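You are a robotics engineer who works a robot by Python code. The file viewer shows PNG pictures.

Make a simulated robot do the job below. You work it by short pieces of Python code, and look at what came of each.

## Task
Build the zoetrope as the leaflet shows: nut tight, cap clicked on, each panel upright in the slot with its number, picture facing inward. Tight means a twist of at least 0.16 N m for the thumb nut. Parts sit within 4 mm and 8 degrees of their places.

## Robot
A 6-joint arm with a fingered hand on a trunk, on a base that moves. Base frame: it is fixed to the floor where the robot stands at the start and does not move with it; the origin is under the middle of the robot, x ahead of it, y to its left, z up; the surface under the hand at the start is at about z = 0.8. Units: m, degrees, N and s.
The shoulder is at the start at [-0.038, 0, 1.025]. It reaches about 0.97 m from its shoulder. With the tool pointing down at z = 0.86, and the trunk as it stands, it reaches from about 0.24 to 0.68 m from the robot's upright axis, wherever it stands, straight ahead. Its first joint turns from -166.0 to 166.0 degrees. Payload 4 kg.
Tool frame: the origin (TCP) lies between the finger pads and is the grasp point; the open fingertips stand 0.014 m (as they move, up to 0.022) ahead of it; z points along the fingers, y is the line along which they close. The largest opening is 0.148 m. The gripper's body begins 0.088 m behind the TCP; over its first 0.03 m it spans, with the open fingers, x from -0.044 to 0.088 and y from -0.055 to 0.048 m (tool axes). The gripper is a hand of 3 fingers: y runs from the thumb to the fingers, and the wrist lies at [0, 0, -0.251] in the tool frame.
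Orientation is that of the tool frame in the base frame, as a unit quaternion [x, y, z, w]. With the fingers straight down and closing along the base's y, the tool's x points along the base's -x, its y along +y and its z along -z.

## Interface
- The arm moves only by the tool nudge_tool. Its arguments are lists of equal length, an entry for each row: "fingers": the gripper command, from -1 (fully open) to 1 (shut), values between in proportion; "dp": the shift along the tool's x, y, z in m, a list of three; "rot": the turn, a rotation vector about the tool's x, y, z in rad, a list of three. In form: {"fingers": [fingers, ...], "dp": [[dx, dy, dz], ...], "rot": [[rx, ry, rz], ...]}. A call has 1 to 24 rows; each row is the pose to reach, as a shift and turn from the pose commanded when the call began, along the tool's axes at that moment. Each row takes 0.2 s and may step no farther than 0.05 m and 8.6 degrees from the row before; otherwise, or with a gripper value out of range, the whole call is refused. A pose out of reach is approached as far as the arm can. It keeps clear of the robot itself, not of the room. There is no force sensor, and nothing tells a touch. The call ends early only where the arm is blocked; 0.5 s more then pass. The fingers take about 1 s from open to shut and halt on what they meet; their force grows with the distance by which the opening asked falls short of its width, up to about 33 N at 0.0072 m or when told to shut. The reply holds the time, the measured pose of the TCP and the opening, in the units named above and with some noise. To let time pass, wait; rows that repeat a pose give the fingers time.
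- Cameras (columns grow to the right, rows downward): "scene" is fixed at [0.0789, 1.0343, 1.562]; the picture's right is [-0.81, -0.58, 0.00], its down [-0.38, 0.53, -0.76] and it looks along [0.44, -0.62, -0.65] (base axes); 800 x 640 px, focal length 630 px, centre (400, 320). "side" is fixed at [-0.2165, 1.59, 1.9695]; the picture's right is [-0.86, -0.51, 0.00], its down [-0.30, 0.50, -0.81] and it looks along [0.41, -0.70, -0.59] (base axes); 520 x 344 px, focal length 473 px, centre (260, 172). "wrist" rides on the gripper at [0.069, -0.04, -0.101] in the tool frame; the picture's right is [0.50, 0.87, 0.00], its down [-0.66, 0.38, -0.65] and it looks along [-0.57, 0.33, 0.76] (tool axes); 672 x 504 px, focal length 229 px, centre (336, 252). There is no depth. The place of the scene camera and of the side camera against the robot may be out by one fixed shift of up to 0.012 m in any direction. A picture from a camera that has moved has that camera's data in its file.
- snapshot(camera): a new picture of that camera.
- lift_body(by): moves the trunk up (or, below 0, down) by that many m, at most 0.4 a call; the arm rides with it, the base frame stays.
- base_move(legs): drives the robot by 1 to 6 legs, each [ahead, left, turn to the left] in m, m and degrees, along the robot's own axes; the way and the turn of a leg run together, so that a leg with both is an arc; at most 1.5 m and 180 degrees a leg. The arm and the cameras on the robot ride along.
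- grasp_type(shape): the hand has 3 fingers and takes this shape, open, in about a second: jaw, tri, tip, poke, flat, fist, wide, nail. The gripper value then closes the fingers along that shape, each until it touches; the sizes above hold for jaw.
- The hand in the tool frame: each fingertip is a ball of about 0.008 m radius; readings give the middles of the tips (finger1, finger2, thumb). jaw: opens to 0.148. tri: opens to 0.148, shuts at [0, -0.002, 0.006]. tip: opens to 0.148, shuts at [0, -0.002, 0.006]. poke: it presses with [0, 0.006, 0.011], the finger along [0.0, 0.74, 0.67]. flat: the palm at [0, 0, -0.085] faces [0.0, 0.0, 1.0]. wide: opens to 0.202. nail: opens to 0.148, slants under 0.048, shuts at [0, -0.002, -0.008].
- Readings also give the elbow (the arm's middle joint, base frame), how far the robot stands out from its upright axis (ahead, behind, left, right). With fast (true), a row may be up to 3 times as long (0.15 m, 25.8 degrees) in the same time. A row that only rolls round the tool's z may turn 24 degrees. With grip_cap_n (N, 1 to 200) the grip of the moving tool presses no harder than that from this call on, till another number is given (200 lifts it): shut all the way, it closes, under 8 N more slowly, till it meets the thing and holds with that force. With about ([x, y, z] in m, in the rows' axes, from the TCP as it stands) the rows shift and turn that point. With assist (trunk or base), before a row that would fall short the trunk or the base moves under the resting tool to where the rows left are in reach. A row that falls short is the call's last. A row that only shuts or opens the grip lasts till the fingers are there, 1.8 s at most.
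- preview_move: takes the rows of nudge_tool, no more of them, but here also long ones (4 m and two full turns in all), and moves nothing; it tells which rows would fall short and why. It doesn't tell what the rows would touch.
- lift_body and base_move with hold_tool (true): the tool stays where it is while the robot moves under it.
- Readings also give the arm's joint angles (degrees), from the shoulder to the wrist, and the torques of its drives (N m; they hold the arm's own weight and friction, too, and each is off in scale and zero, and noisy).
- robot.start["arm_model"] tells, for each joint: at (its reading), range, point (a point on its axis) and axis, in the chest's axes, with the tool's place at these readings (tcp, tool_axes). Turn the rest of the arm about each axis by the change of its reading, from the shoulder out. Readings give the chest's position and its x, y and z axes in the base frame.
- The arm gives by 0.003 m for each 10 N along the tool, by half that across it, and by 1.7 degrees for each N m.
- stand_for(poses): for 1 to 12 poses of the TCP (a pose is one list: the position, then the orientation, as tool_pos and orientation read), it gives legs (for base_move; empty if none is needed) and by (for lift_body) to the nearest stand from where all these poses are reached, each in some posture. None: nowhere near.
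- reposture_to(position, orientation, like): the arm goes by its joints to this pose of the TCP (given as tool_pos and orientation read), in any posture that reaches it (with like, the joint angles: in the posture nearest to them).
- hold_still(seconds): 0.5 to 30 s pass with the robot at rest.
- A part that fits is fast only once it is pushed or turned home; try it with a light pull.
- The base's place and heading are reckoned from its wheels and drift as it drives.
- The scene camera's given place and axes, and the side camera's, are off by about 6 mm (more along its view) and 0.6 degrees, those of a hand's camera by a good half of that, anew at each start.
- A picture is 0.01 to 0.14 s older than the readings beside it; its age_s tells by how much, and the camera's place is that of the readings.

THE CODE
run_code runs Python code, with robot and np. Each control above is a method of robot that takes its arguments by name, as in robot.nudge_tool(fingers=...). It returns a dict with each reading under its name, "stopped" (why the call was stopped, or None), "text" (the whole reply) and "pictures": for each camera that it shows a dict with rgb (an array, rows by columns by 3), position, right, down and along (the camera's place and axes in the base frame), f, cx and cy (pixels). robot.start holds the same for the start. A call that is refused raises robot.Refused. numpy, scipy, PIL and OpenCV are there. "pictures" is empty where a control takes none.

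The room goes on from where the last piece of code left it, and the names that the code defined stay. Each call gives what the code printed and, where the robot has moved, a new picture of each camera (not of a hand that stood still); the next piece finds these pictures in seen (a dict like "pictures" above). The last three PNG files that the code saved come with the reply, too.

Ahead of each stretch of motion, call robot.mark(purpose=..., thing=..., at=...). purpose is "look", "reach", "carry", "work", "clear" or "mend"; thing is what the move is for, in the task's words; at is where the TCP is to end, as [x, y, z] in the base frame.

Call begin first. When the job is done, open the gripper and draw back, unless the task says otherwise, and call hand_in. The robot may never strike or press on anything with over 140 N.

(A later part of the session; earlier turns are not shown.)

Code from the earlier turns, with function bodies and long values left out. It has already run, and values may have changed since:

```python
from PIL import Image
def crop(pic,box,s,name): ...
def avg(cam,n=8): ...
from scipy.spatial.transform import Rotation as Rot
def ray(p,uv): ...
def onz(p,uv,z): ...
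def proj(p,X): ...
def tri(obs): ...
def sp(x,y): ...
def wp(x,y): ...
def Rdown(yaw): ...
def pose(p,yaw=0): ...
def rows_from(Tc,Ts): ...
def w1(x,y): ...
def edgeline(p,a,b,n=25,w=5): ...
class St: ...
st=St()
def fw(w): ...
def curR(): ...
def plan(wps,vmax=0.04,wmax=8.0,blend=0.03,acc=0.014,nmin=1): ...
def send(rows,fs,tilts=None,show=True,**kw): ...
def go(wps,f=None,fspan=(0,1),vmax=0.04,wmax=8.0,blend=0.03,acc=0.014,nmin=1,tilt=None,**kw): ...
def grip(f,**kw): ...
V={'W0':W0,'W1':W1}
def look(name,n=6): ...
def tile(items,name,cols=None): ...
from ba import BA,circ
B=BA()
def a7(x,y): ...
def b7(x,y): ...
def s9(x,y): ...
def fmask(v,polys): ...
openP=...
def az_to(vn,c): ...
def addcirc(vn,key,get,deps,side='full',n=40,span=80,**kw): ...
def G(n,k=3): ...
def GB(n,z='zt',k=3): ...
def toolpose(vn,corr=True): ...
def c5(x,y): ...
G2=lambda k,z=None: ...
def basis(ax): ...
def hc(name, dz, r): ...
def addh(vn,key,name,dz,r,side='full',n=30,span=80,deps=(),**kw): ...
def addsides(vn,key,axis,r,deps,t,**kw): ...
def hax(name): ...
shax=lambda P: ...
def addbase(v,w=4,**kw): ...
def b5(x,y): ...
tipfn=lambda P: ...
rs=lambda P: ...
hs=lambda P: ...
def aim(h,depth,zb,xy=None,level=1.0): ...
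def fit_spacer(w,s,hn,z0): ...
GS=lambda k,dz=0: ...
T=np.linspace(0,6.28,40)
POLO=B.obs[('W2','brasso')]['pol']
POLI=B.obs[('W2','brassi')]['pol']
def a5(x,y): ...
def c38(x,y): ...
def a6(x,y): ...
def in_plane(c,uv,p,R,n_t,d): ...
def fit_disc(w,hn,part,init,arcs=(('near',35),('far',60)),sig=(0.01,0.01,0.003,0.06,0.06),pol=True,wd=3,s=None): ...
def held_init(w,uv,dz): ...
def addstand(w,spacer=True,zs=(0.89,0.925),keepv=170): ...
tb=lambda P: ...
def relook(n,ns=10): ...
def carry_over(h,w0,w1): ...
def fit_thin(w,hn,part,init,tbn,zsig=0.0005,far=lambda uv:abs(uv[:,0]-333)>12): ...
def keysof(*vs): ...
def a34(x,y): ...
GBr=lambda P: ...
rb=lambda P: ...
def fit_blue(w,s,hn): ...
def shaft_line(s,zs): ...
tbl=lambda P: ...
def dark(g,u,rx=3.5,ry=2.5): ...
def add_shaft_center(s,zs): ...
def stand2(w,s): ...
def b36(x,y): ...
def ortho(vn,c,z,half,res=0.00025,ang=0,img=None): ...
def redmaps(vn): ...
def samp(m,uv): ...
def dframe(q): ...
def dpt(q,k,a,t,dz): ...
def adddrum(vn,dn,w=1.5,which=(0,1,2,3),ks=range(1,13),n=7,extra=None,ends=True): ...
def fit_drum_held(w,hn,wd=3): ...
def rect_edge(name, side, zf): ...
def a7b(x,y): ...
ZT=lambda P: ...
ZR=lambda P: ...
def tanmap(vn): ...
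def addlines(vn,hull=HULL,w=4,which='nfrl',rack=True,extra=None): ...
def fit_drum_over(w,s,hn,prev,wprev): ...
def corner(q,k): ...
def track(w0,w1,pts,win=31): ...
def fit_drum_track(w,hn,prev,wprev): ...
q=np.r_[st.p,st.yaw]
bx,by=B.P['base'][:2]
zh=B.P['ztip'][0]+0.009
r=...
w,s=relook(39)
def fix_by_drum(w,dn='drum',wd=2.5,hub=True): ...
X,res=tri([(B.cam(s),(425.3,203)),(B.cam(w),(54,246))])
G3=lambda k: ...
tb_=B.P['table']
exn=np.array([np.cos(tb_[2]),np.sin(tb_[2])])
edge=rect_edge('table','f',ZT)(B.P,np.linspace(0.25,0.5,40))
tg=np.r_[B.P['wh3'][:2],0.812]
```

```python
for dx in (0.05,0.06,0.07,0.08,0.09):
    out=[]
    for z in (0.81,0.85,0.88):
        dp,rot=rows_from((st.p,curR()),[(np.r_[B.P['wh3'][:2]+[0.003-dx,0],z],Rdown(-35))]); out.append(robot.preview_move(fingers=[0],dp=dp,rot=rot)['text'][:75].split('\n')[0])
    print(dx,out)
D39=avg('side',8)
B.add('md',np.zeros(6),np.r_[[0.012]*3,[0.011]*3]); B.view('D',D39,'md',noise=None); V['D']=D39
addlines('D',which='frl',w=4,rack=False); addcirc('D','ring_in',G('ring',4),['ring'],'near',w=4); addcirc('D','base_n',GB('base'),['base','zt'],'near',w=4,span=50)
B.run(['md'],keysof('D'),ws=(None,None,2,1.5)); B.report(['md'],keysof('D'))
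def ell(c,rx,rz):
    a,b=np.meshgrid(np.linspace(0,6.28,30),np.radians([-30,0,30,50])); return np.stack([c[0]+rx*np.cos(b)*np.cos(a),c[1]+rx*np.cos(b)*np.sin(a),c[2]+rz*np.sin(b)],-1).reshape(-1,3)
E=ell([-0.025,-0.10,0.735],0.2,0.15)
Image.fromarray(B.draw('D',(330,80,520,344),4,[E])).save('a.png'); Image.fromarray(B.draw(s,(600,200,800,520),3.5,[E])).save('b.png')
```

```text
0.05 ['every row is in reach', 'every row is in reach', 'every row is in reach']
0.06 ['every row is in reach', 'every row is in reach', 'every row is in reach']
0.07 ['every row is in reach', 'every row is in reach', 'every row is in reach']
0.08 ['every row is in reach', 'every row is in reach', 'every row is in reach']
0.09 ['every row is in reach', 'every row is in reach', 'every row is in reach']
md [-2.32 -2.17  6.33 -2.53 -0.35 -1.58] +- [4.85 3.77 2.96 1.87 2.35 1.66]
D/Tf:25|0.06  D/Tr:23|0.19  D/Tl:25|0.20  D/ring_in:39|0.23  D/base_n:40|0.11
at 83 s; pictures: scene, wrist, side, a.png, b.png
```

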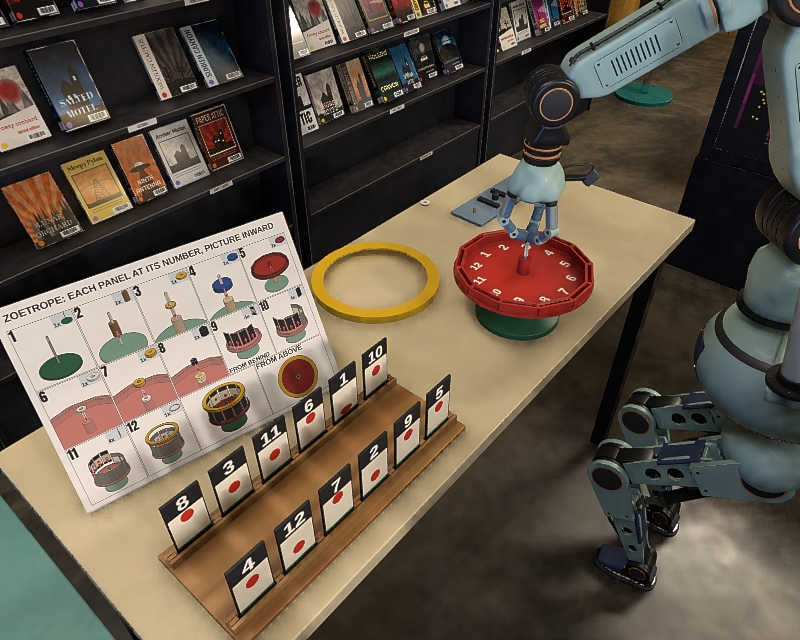

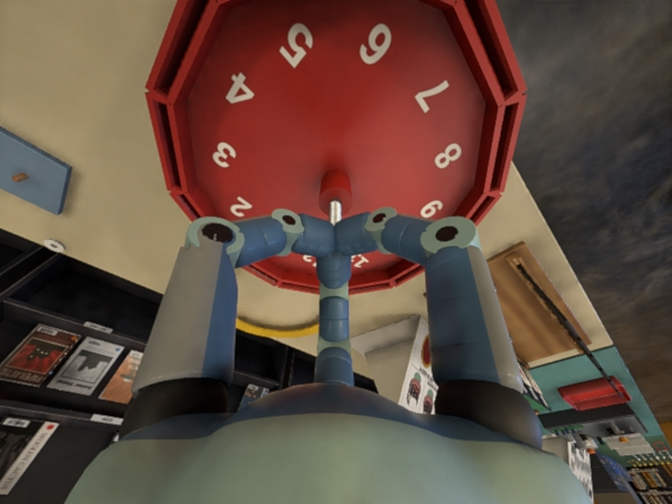

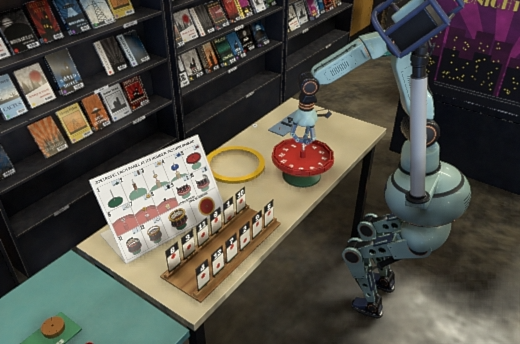

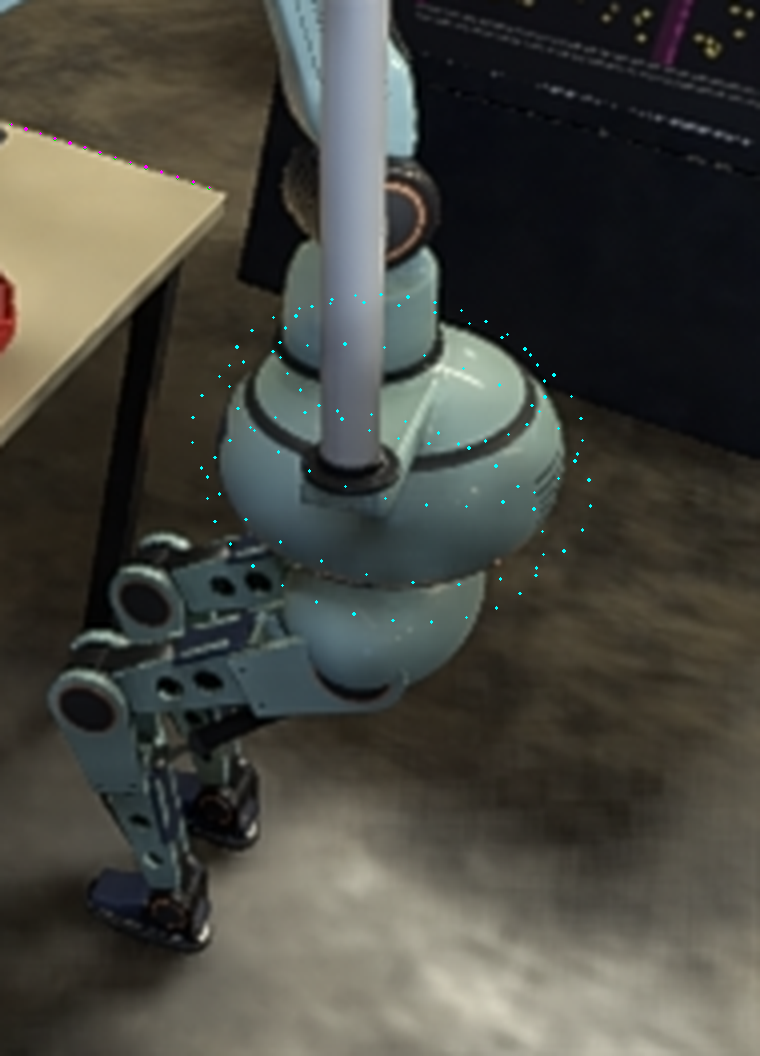

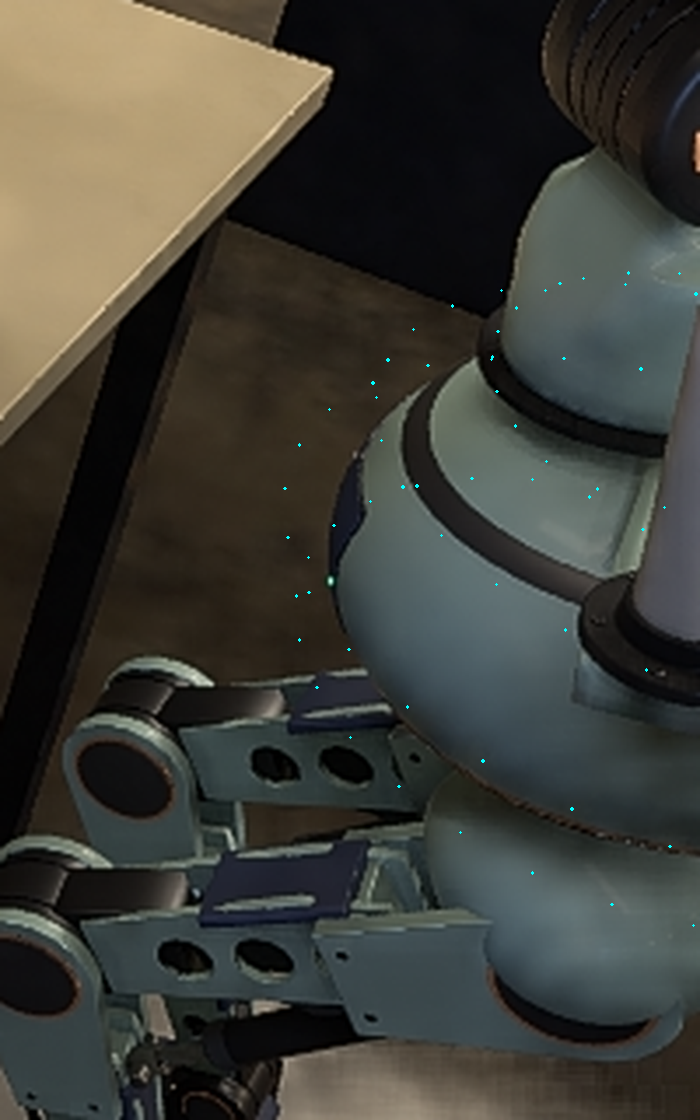

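```python
cD=B.cam('D'); cS=B.cam('S')
for a,b in (((421,156),(60+855/4.5,80+67/4.5)),((221,187),(60+355/4.5,80+181/4.5)),((141,124),(115,72))):
    print(tri([(cS,a),(cD,b)]))
sh=tri([(cS,(221,187)),(cD,(60+355/4.5,80+181/4.5))])[0]
if sh[0]>1.0:
    robot.mark(purpose='mend',thing='white washer',at=[0.822,-0.114,0.815])
    r=robot.base_move(legs=[[0.085,0.04,0]]); print(r['text']); st.last=r
    r=robot.grasp_type(shape='jaw'); st.f=-1; st.last=r; print(r['tool_pos'],r['orientation'])
```

```text
(array([ 1.2741, -0.7845,  0.5526]), [array([ 2.1, -1.9]), array([-1.1,  1.1])])
(array([ 1.6261, -0.1324,  0.5894]), [array([-0. ,  0.2]), array([ 0. , -0.1])])
(array([1.3096, 0.2657, 1.063 ]), [array([ -0.1, -23.2]), array([-0.1, 11.1])])
t: 84.6
tool_pos: [0.5314, 0.1767, 0.9708]
orientation: [-0.074, 0.997, 0.001, 0.0]
width: 0.0
shape: nail
fingertips: [[0.0069, 0.0043, -0.007], [-0.0056, 0.0026, -0.0064], [-0.0001, -0.0072, -0.0072]]
joint angles: [-34.5, 6.6, 0.0, 106.7, -7.1, 57.8, -60.5]
joint torques: [-1.37, -19.81, 0.11, -7.13, 0.02, 0.11, -0.11]
elbow: [0.2786, -0.0127, 1.3738]
trunk travel left (down, up): [-0.175, 0.142]
robot x, y, heading: [0.1851, -0.0574, 0.2]
stands out: [0.405, 0.313, 0.335, 0.26]
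chest position: [0.1175, -0.0595, 1.0304]
chest axes: [[0.9822, 0.0028, -0.1879], [-0.0029, 1.0, -0.0002], [0.1879, 0.0007, 0.9822]]
[0.5313, 0.1768, 0.9711] [-0.074, 0.997, 0.001, 0.0]
at 86 s; pictures: scene, wrist, side
```

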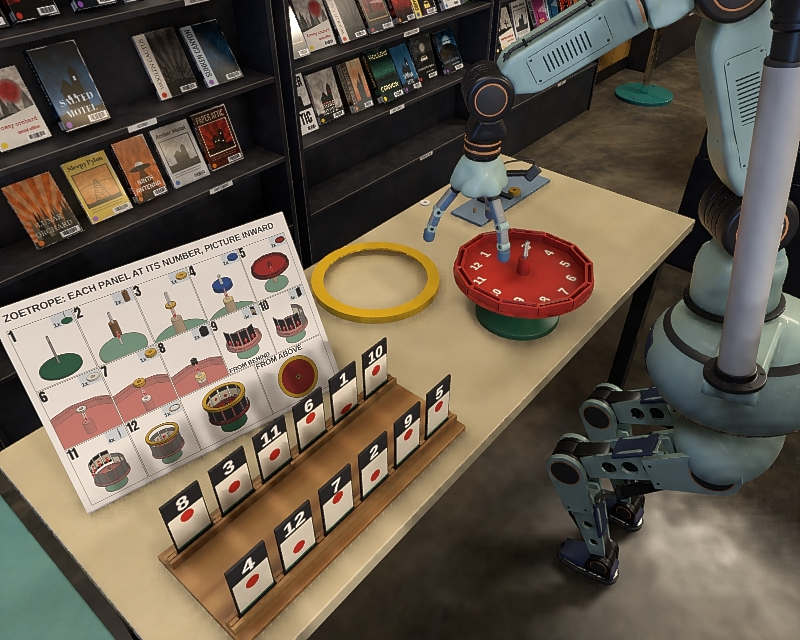

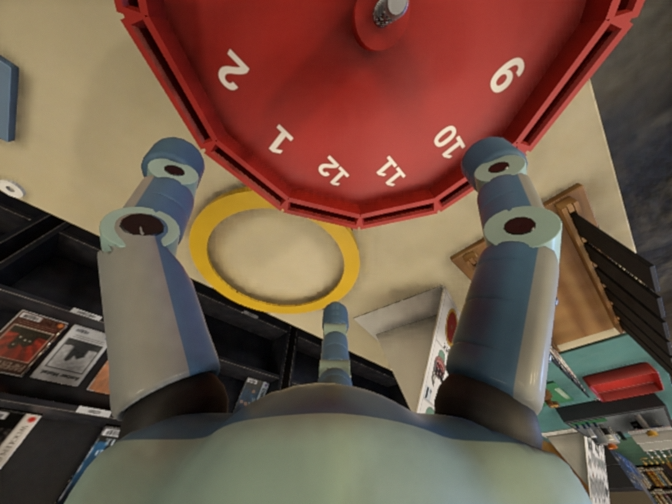

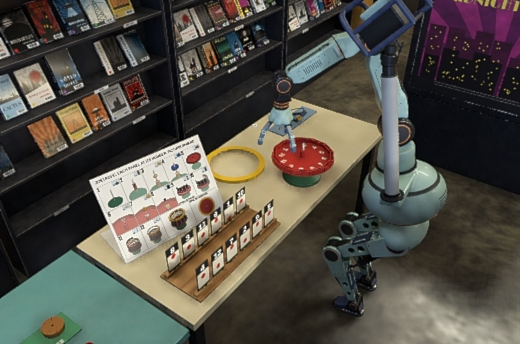

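```python
GRP='g1'; B.add('g1',np.zeros(3),[0.004,0.004,0.008])
def relook(n,ns=8):
    w='W%d'%n; s='S%d'%n
    look(w); B.view(w,V[w],'mw',GRP,noise=(0.0006,0.0015)); V[s]=avg('scene',ns); B.view(s,V[s],'ms',noise=None); return w,s
w,s=relook(40); fmask(V[w],openP)
B.point(w,'tip',(398,5),1.0,fn=tipfn,deps=['base','ztip']); B.point(w,'wh3',(10,187),1.0)
addcirc(w,'ring_in',G('ring',4),['ring'],'full',w=5); addlines(w,which='nfl',w=5)
B.run(['g1'],keysof(w),ws=(None,3))
adddrum(w,'drum',w=2.5); B.obs.pop((w,'tip')); B.obs.pop((w,'wh3'))
B.run(['g1','n_'+w],keysof(w),ws=(None,2,1.5)); B.report(['g1','n_'+w],keysof(w))
p,R=toolpose(w); yw=np.degrees((R*Rdown(0).inv()).as_rotvec()); print(p,yw)
st.p=p+[0.001,0,-0.0003]; st.yaw=yw[2]-0.25; st.tilt=Rot.identity()
b=B.P['wh3']
r=go([((0.66,0.06,0.96),-12),((b[0]-0.003,b[1],0.875),-35),((b[0]-0.002,b[1],0.85),-35)],f=fw(0.038),fspan=(0.1,0.7),blend=[0.08,0.02])
print(r['fingertips'],r['joint torques'],r['joint angles'])
w,s=relook(41)
Image.fromarray(B.draw(w,(200,100,480,330),5,[circ(*G3(3)(B.P),T),edge])).save('a.png')
```

```text
g1 [0.71 0.58 0.88] +- [0.6  0.61 1.53]
n_W40 [ 0.02  0.01  0.98 -0.07  3.02  0.03] +- [0.59 0.59 0.08 0.56 0.71 1.47]
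W40/ring_in:31|0.18  W40/Tn:12|0.47  W40/Tf:3|0.19  W40/Tl:7|0.12  W40/Rn:4|0.52  W40/Rr:3|0.29  W40/d0:38|0.10  W40/d1:38|0.17  W40/d2:35|0.07  W40/d3:36|0.09  W40/de1:12|0.22  W40/de-1:9|0.22
[0.5306 0.1769 0.9716] [0.1742 0.0528 8.499 ]
t 89.0 cmd [ 0.8221 -0.1142  0.85  ] yaw -35.0 err mm [ 0.4  1.1 -0.4] deg [ 0.47 -0.03  0.34] w 0.0391 stop None
[[0.022, 0.0127, 0.0045], [-0.0234, 0.0133, 0.0059], [-0.0005, -0.0261, 0.0061]] [0.89, -36.86, 0.14, -6.45, -0.08, -0.07, -0.01] [5.1, 48.0, 0.0, 51.7, 1.5, 69.4, -60.6]
at 89 s; pictures: scene, wrist, side, a.png
```

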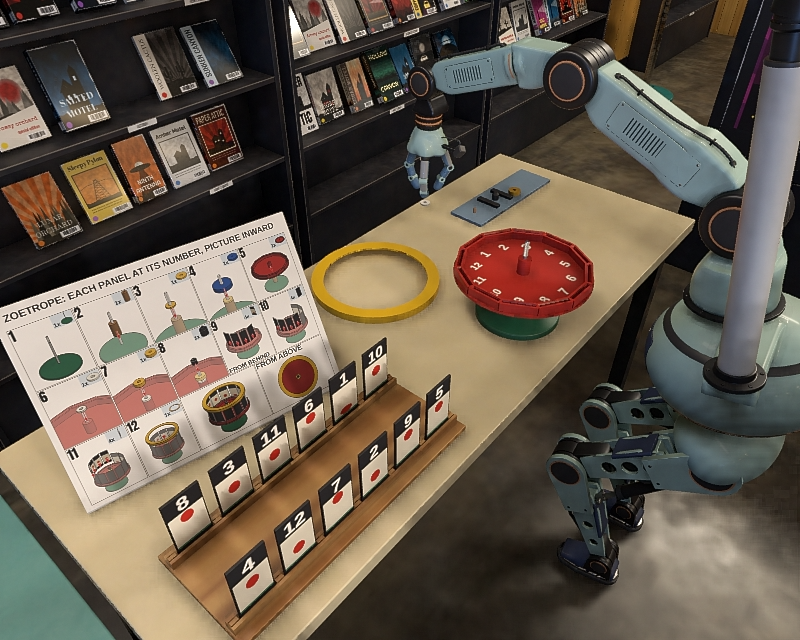

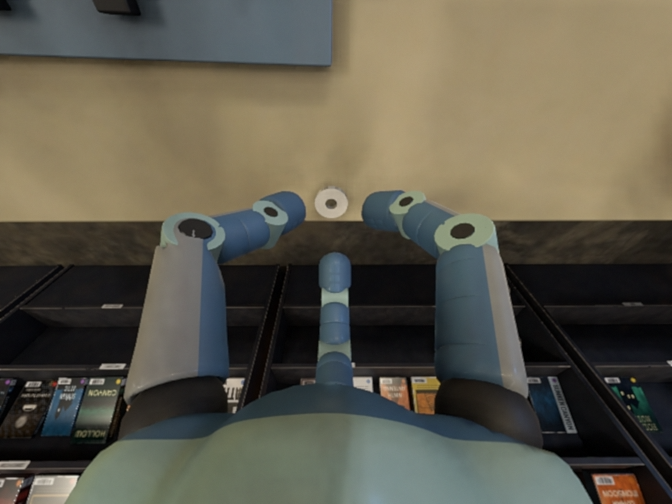

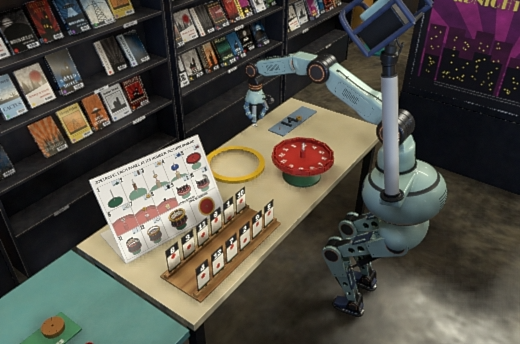

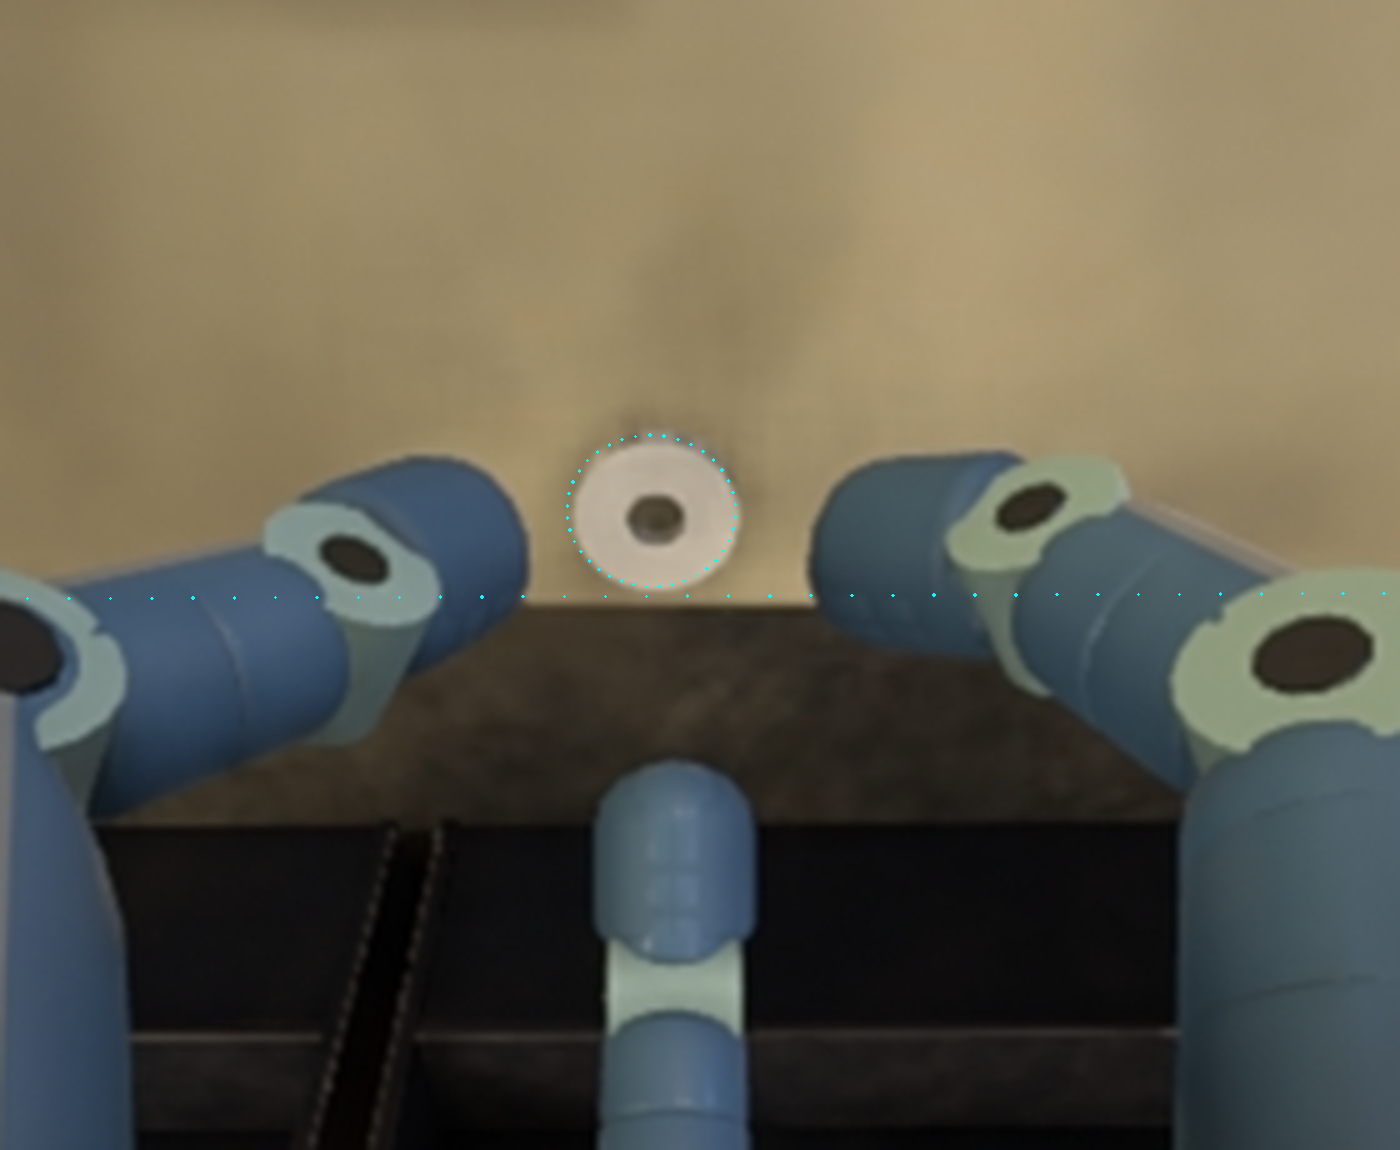

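```python
addcirc(w,'w3o',G3(3),['wh3'],'full',w=3,pol=POLO); addcirc(w,'w3i',G3(4),['wh3'],'full',n=16,w=3,pol=POLI)
B.point(w,'tc1',(331.5,66),0.7,fn=lambda P:np.array([[P['tc1'][0],P['tc1'][1],P['ztray'][0]]]),deps=['tc1','ztray'])
B.add('wh3',B.P['wh3'],[0.003,0.003,0.0003],mean=[*B.P['wh3'][:2],B.P['zt'][0]+0.004])
B.run(['wh3','n_'+w],keysof(w)); B.report(['wh3','n_'+w],keysof(w))
p,R=toolpose(w); e=p-st.p; print(e,np.degrees((R*curR().inv()).as_rotvec()))
tgt=np.r_[B.P['wh3'][:2]+[-0.0008,0],0.8128]
robot.mark(purpose='mend',thing='white washer',at=list(map(float,tgt)))
c=tgt-e*[0.8,0.8,0]
r=go([(c+[0,0,0.018],-35),(c,-35)],acc=0.008,blend=0.01,tilt=Rot.from_rotvec(np.radians([-0.4,0,0]))); print(r['fingertips'],r['joint torques'])
w,s=relook(42)
addcirc(w,'w3o',G3(3),['wh3'],'full',w=4,pol=POLO); addcirc(w,'w3i',G3(4),['wh3'],'full',n=16,w=4,pol=POLI)
B.add('n_'+w,np.zeros(6),np.r_[[0.0012]*3,[0.0015]*3]); B.run(['n_'+w],keysof(w)); p,R=toolpose(w); print(p,p-st.p,'washer in tool',R.inv().apply(B.P['wh3']-p))
Image.fromarray(B.draw(w,(200,140,480,330),5)).save('a.png'); crop(V[s],(390,160,470,225),11,'b.png')
```

```text
wh3 [ 824.21 -114.47  803.69] +- [0.4  0.47 0.29]
n_W41 [-1.2  -0.77  0.58 -0.23  0.1   0.36] +- [0.27 0.46 0.5  1.49 1.49 1.49]
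W41/w3o:40|0.19  W41/w3i:16|0.10  W41/tc1:2|1.65
[-0.0004  0.0022  0.0005] [ 0.5794 -0.0482  0.3243]
t 90.3 cmd [ 0.8237 -0.1162  0.8128] yaw -35.0 err mm [1.1 1.3 3. ] deg [ 0.3  -0.33  0.2 ] w 0.0393 stop None
[[0.023, 0.0129, 0.0049], [-0.0231, 0.0138, 0.0059], [-0.0005, -0.0261, 0.0061]] [0.36, -32.91, -0.1, -5.51, -0.02, -0.1, -0.06]
[ 0.8241 -0.1147  0.8156] [0.0004 0.0016 0.0028] washer in tool [0.0001 0.0002 0.0119]
at 90 s; pictures: scene, wrist, side, a.png, b.png
```

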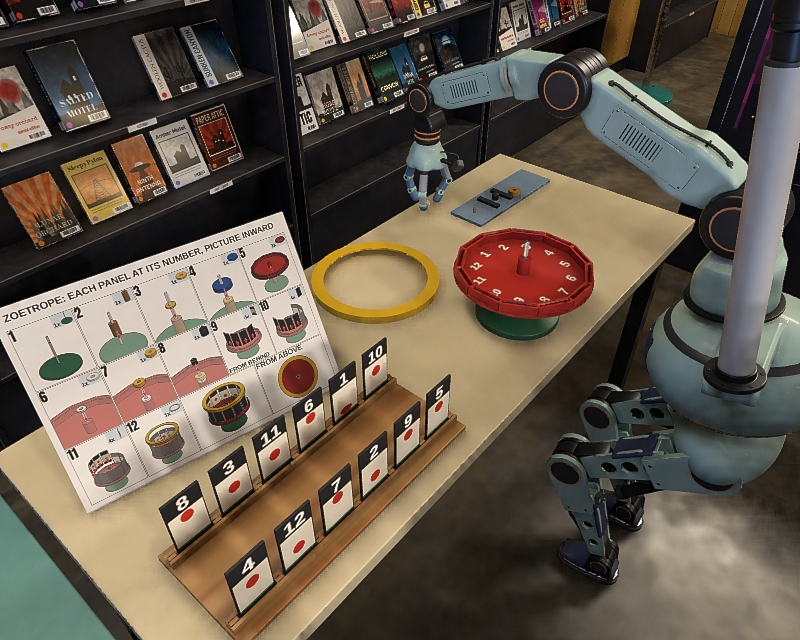

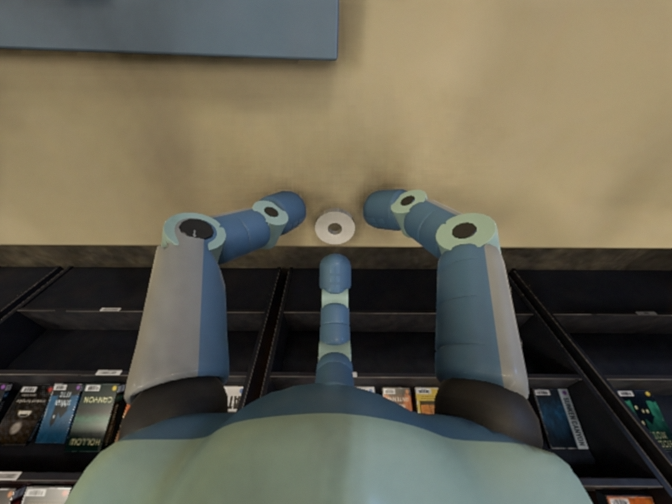

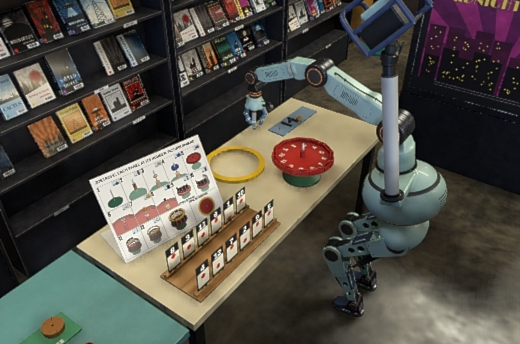

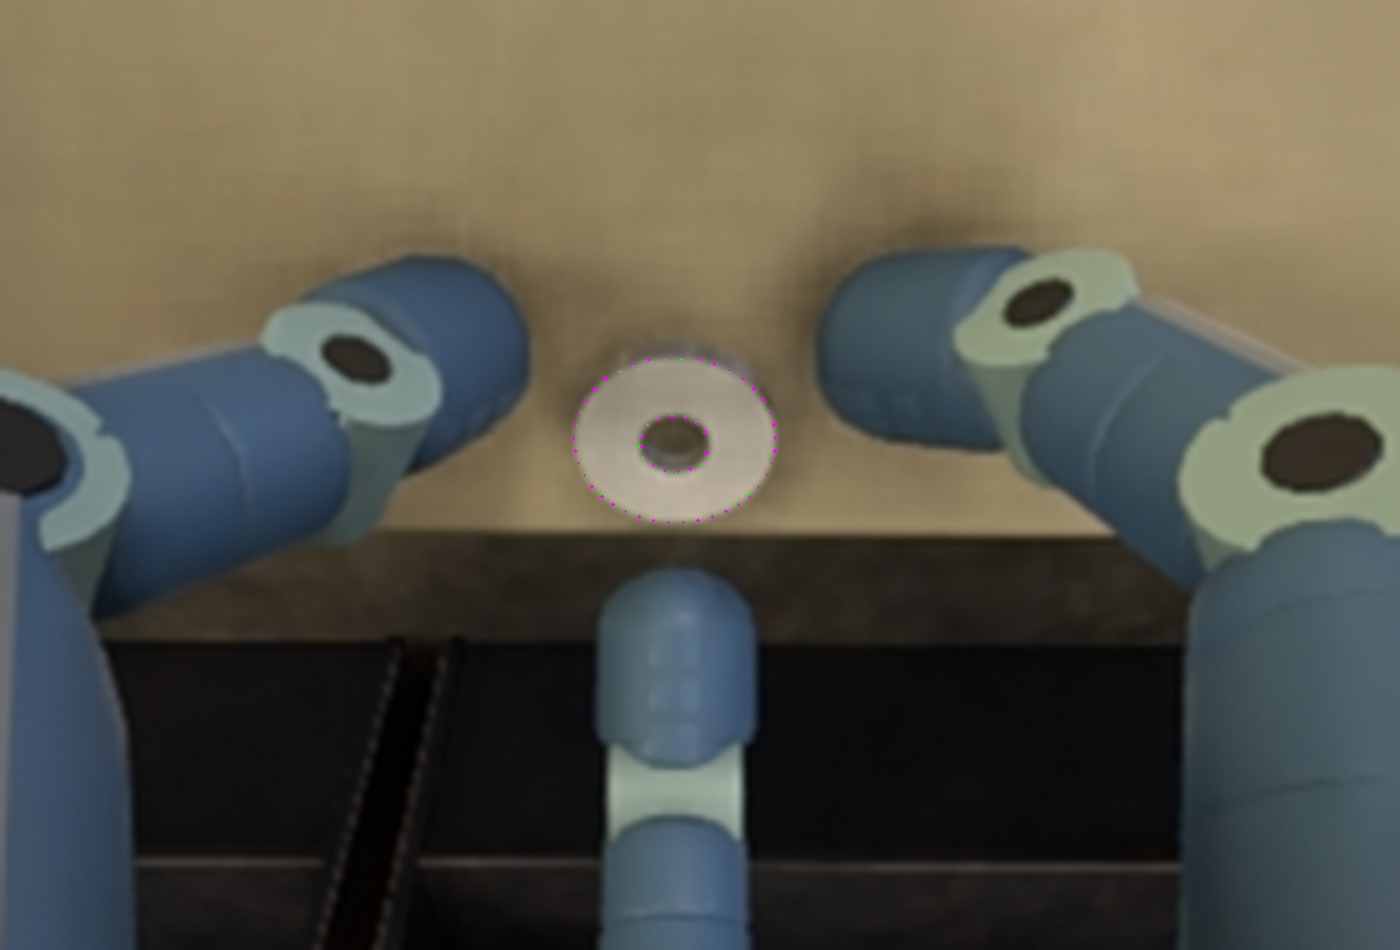

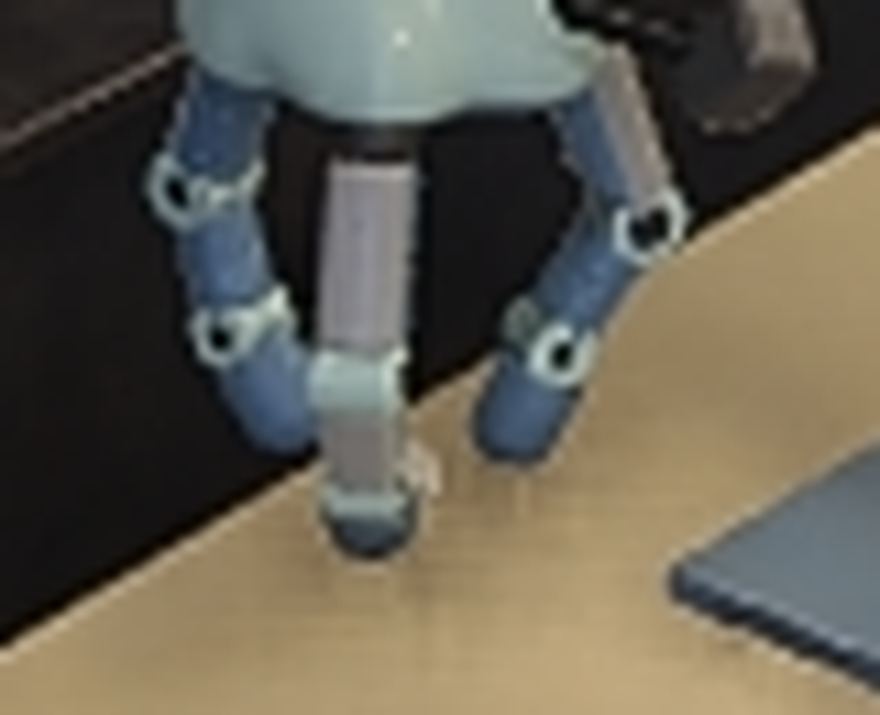

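```python
q=np.r_[st.p+[0,0,0.0017],st.yaw]
r=send(np.array([q,q]),[st.f,1.0],grip_cap_n=2.5); print(r['fingertips'],r['joint torques'])
w,s=relook(43,4)
tile([(V['W42'],(260,170,420,310),5),(V[w],(260,170,420,310),5)],'a.png')
```

```text
t 91.2 cmd [ 0.8237 -0.1162  0.8145] yaw -35.0 err mm [1.2 1.4 1.5] deg [ 0.3  -0.33  0.2 ] w 0.0234 stop None
[[0.017, 0.0111, 0.0065], [-0.0176, 0.0109, 0.0064], [-0.0005, -0.0185, 0.0063]] [-0.08, -34.53, -0.04, -6.06, -0.02, 0.21, 0.02]
at 91 s; pictures: scene, wrist, side, a.png
```

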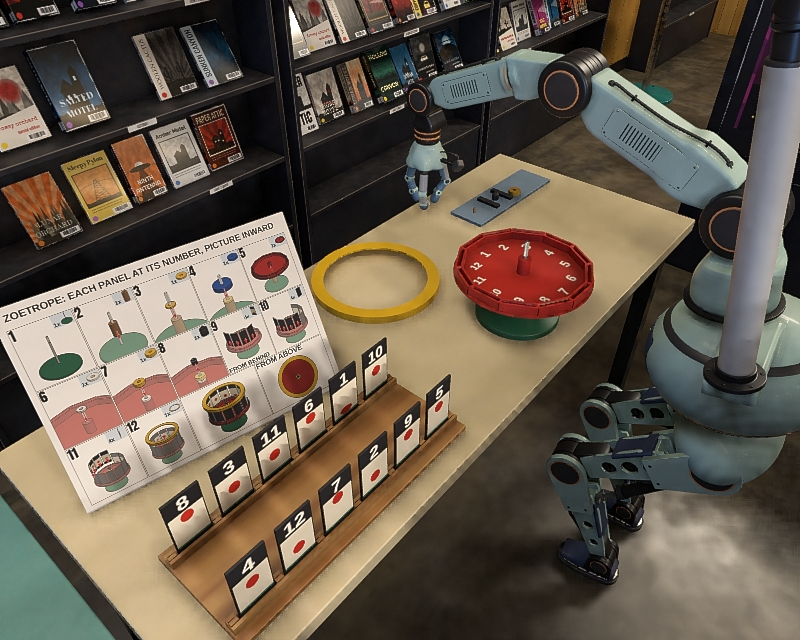

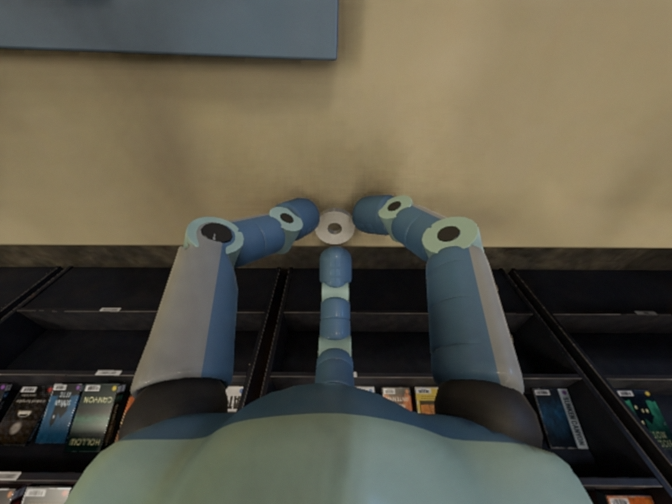

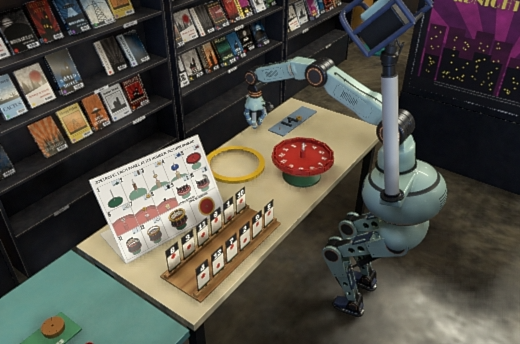

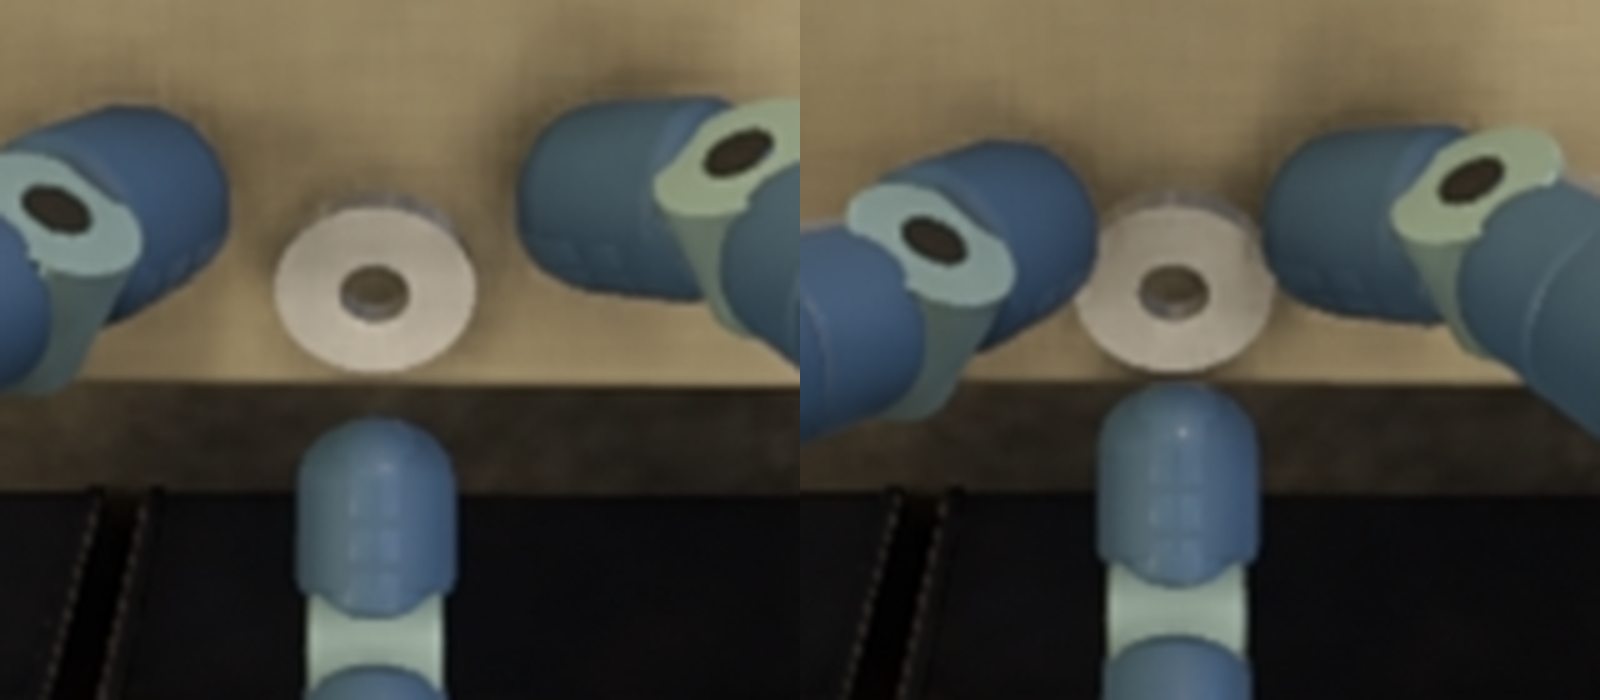

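```python
q=np.r_[st.p,st.yaw]; dvec=np.r_[-exn,0,0]
r=send(np.array([q+dvec*d for d in (0,0.001,0.003,0.008,0.016,0.025,0.033,0.038,0.04)]),[1.0]*9); print(r['fingertips'],r['joint torques'])
w,s=relook(44,6)
tile([(V['W43'],(260,170,420,310),5),(V[w],(260,170,420,310),5)],'a.png'); crop(V[s],(400,160,480,225),11,'b.png')
```

```text
t 93.3 cmd [ 0.7839 -0.1128  0.8145] yaw -35.0 err mm [-0.5  1.3  1.8] deg [ 0.3  -0.33  0.2 ] w 0.0145 stop None
[[0.0111, 0.0059, 0.004], [-0.0151, 0.0089, 0.0052], [0.0002, -0.0099, 0.0052]] [0.51, -31.13, 0.29, -5.16, 0.01, 0.27, -0.08]
at 93 s; pictures: scene, wrist, side, a.png, b.png
```

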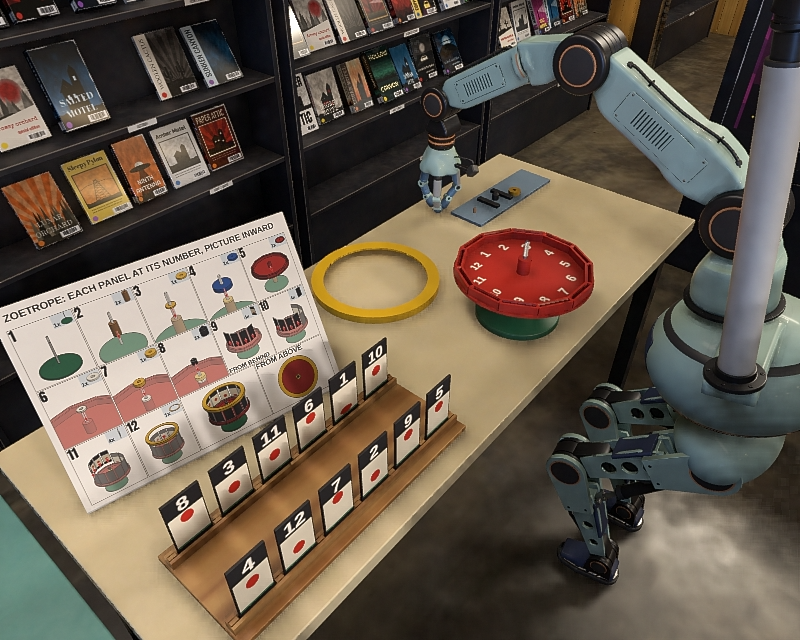

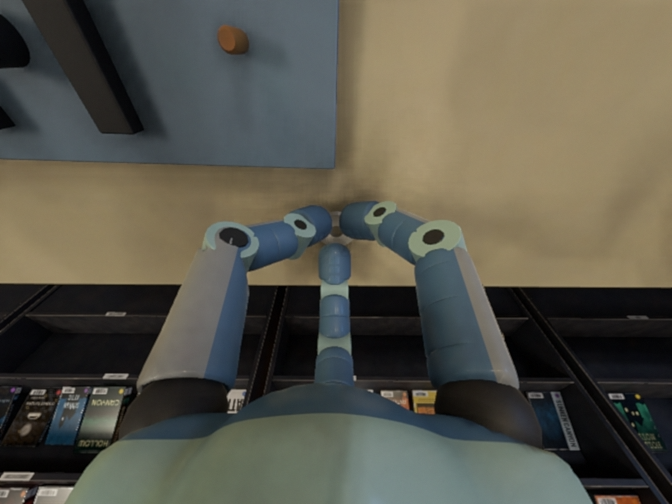

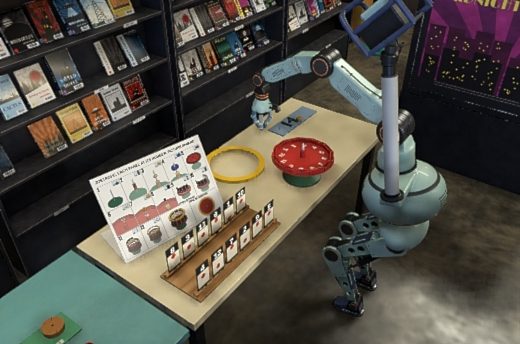

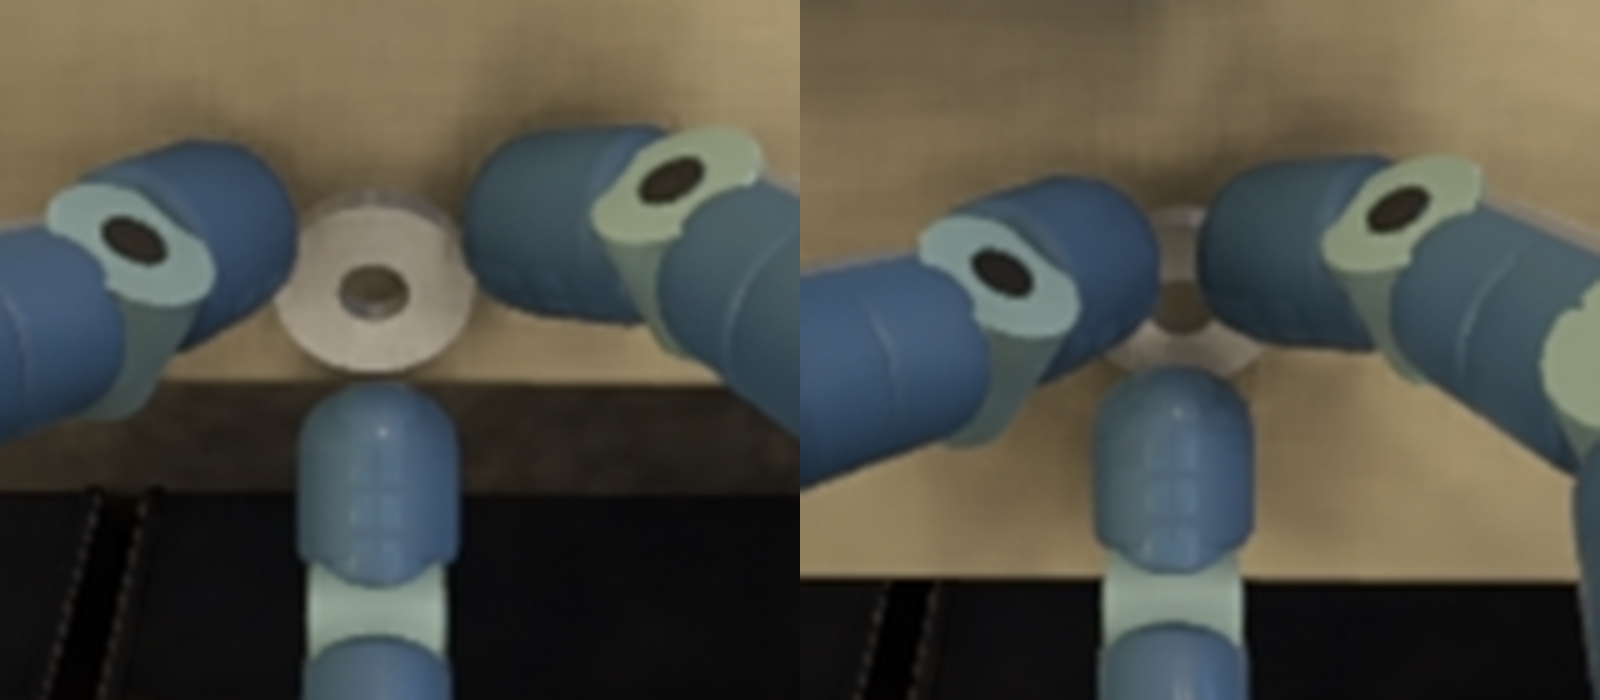

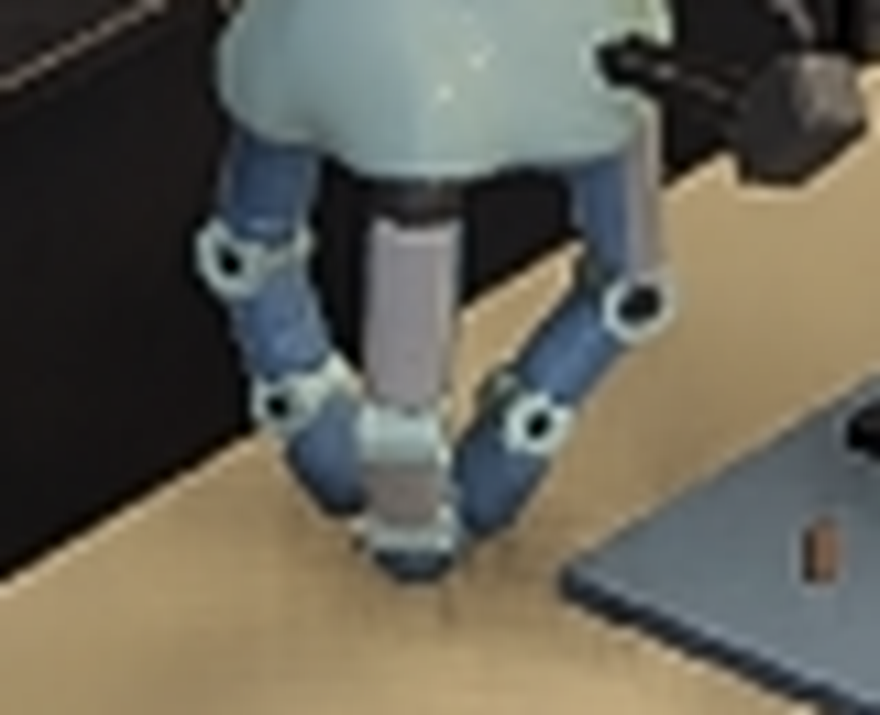

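```python
import time
print(list(V.keys()))
a=avg('wrist',4); s=avg('scene',4); sd=avg('side',4)
crop(a,(0,0,672,504),1.6,'w.png'); crop(s,(0,0,800,640),1.5,'s.png')
print({k:v for k,v in st.last.items() if k not in('pictures',)})
```

```text
['W0', 'W1', 'W2', 'W3', 'W4', 'W5', 'W6', 'W7', 'W8', 'W9', 'W10', 'W11', 'W12', 'W13', 'W14', 'W15', 'W16', 'W17', 'W18', 'W19', 'S19', 'W20', 'S20', 'W21', 'S21', 'W22', 'S22', 'W23', 'S23', 'W24', 'S24', 'W25', 'S25', 'W26', 'S26', 'W27', 'S27', 'W28', 'S28', 'W29', 'S29', 'W30', 'S30', 'W31', 'S31', 'W32', 'S32', 'W33', 'S33', 'W34', 'S34', 'W35', 'S35', 'W36', 'S36', 'W37', 'S37', 'W38', 'S38', 'W39', 'S39', 'D', 'W40', 'S40', 'W41', 'S41', 'W42', 'S42', 'W43', 'S43', 'W44', 'S44']
{'stopped': None, 'text': "t: 93.3\ntool_pos: [0.7834, -0.1115, 0.8163]\norientation: [0.299, 0.954, 0.0, 0.003]\nwidth: 0.0145\nshape: jaw\nfingertips: [[0.0111, 0.0059, 0.004], [-0.0151, 0.0089, 0.0052], [0.0002, -0.0099, 0.0052]]\njoint angles: [4.8, 43.1, 0.0, 67.8, 0.8, 58.2, -60.3]\njoint torques: [0.51, -31.13, 0.29, -5.16, 0.01, 0.27, -0.08]\nelbow: [0.473, -0.083, 1.2148]\njoints allow a turn about the tool's z of: [230.0, -110.0]\ntrunk travel left (down, up): [-0.175, 0.142]\nrobot x, y, heading: [0.1855, -0.0572, 0.2]\nstands out: [0.66, 0.313, 0.335, 0.26]\nchest position: [0.1172, -0.0594, 1.0304]\nchest axes: [[0.9823, 0.0029, -0.1872], [-0.003, 1.0, 0.0], [0.1872, 0.0006, 0.9823]]", 't': 93.3, 'tool_pos': [0.7834, -0.1115, 0.8163], 'orientation': [0.299, 0.954, 0.0, 0.003], 'width': 0.0145, 'shape': 'jaw', 'fingertips': [[0.0111, 0.0059, 0.004], [-0.0151, 0.0089, 0.0052], [0.0002, -0.0099, 0.0052]], 'joint angles': [4.8, 43.1, 0.0, 67.8, 0.8, 58.2, -60.3], 'joint torques': [0.51, -31.13, 0.29, -5.16, 0.01, 0.27, -0.08], 'elbow': [0.473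, -0.083, 1.2148], "joints allow a turn about the tool's z of": [230.0, -110.0], 'trunk travel left (down, up)': [-0.175, 0.142], 'robot x, y, heading': [0.1855, -0.0572, 0.2], 'stands out': [0.66, 0.313, 0.335, 0.26], 'chest position': [0.1172, -0.0594, 1.0304], 'chest axes': [[0.9823, 0.0029, -0.1872], [-0.003, 1.0, 0.0], [0.1872, 0.0006, 0.9823]]}
at 93 s; pictures: w.png, s.png
```

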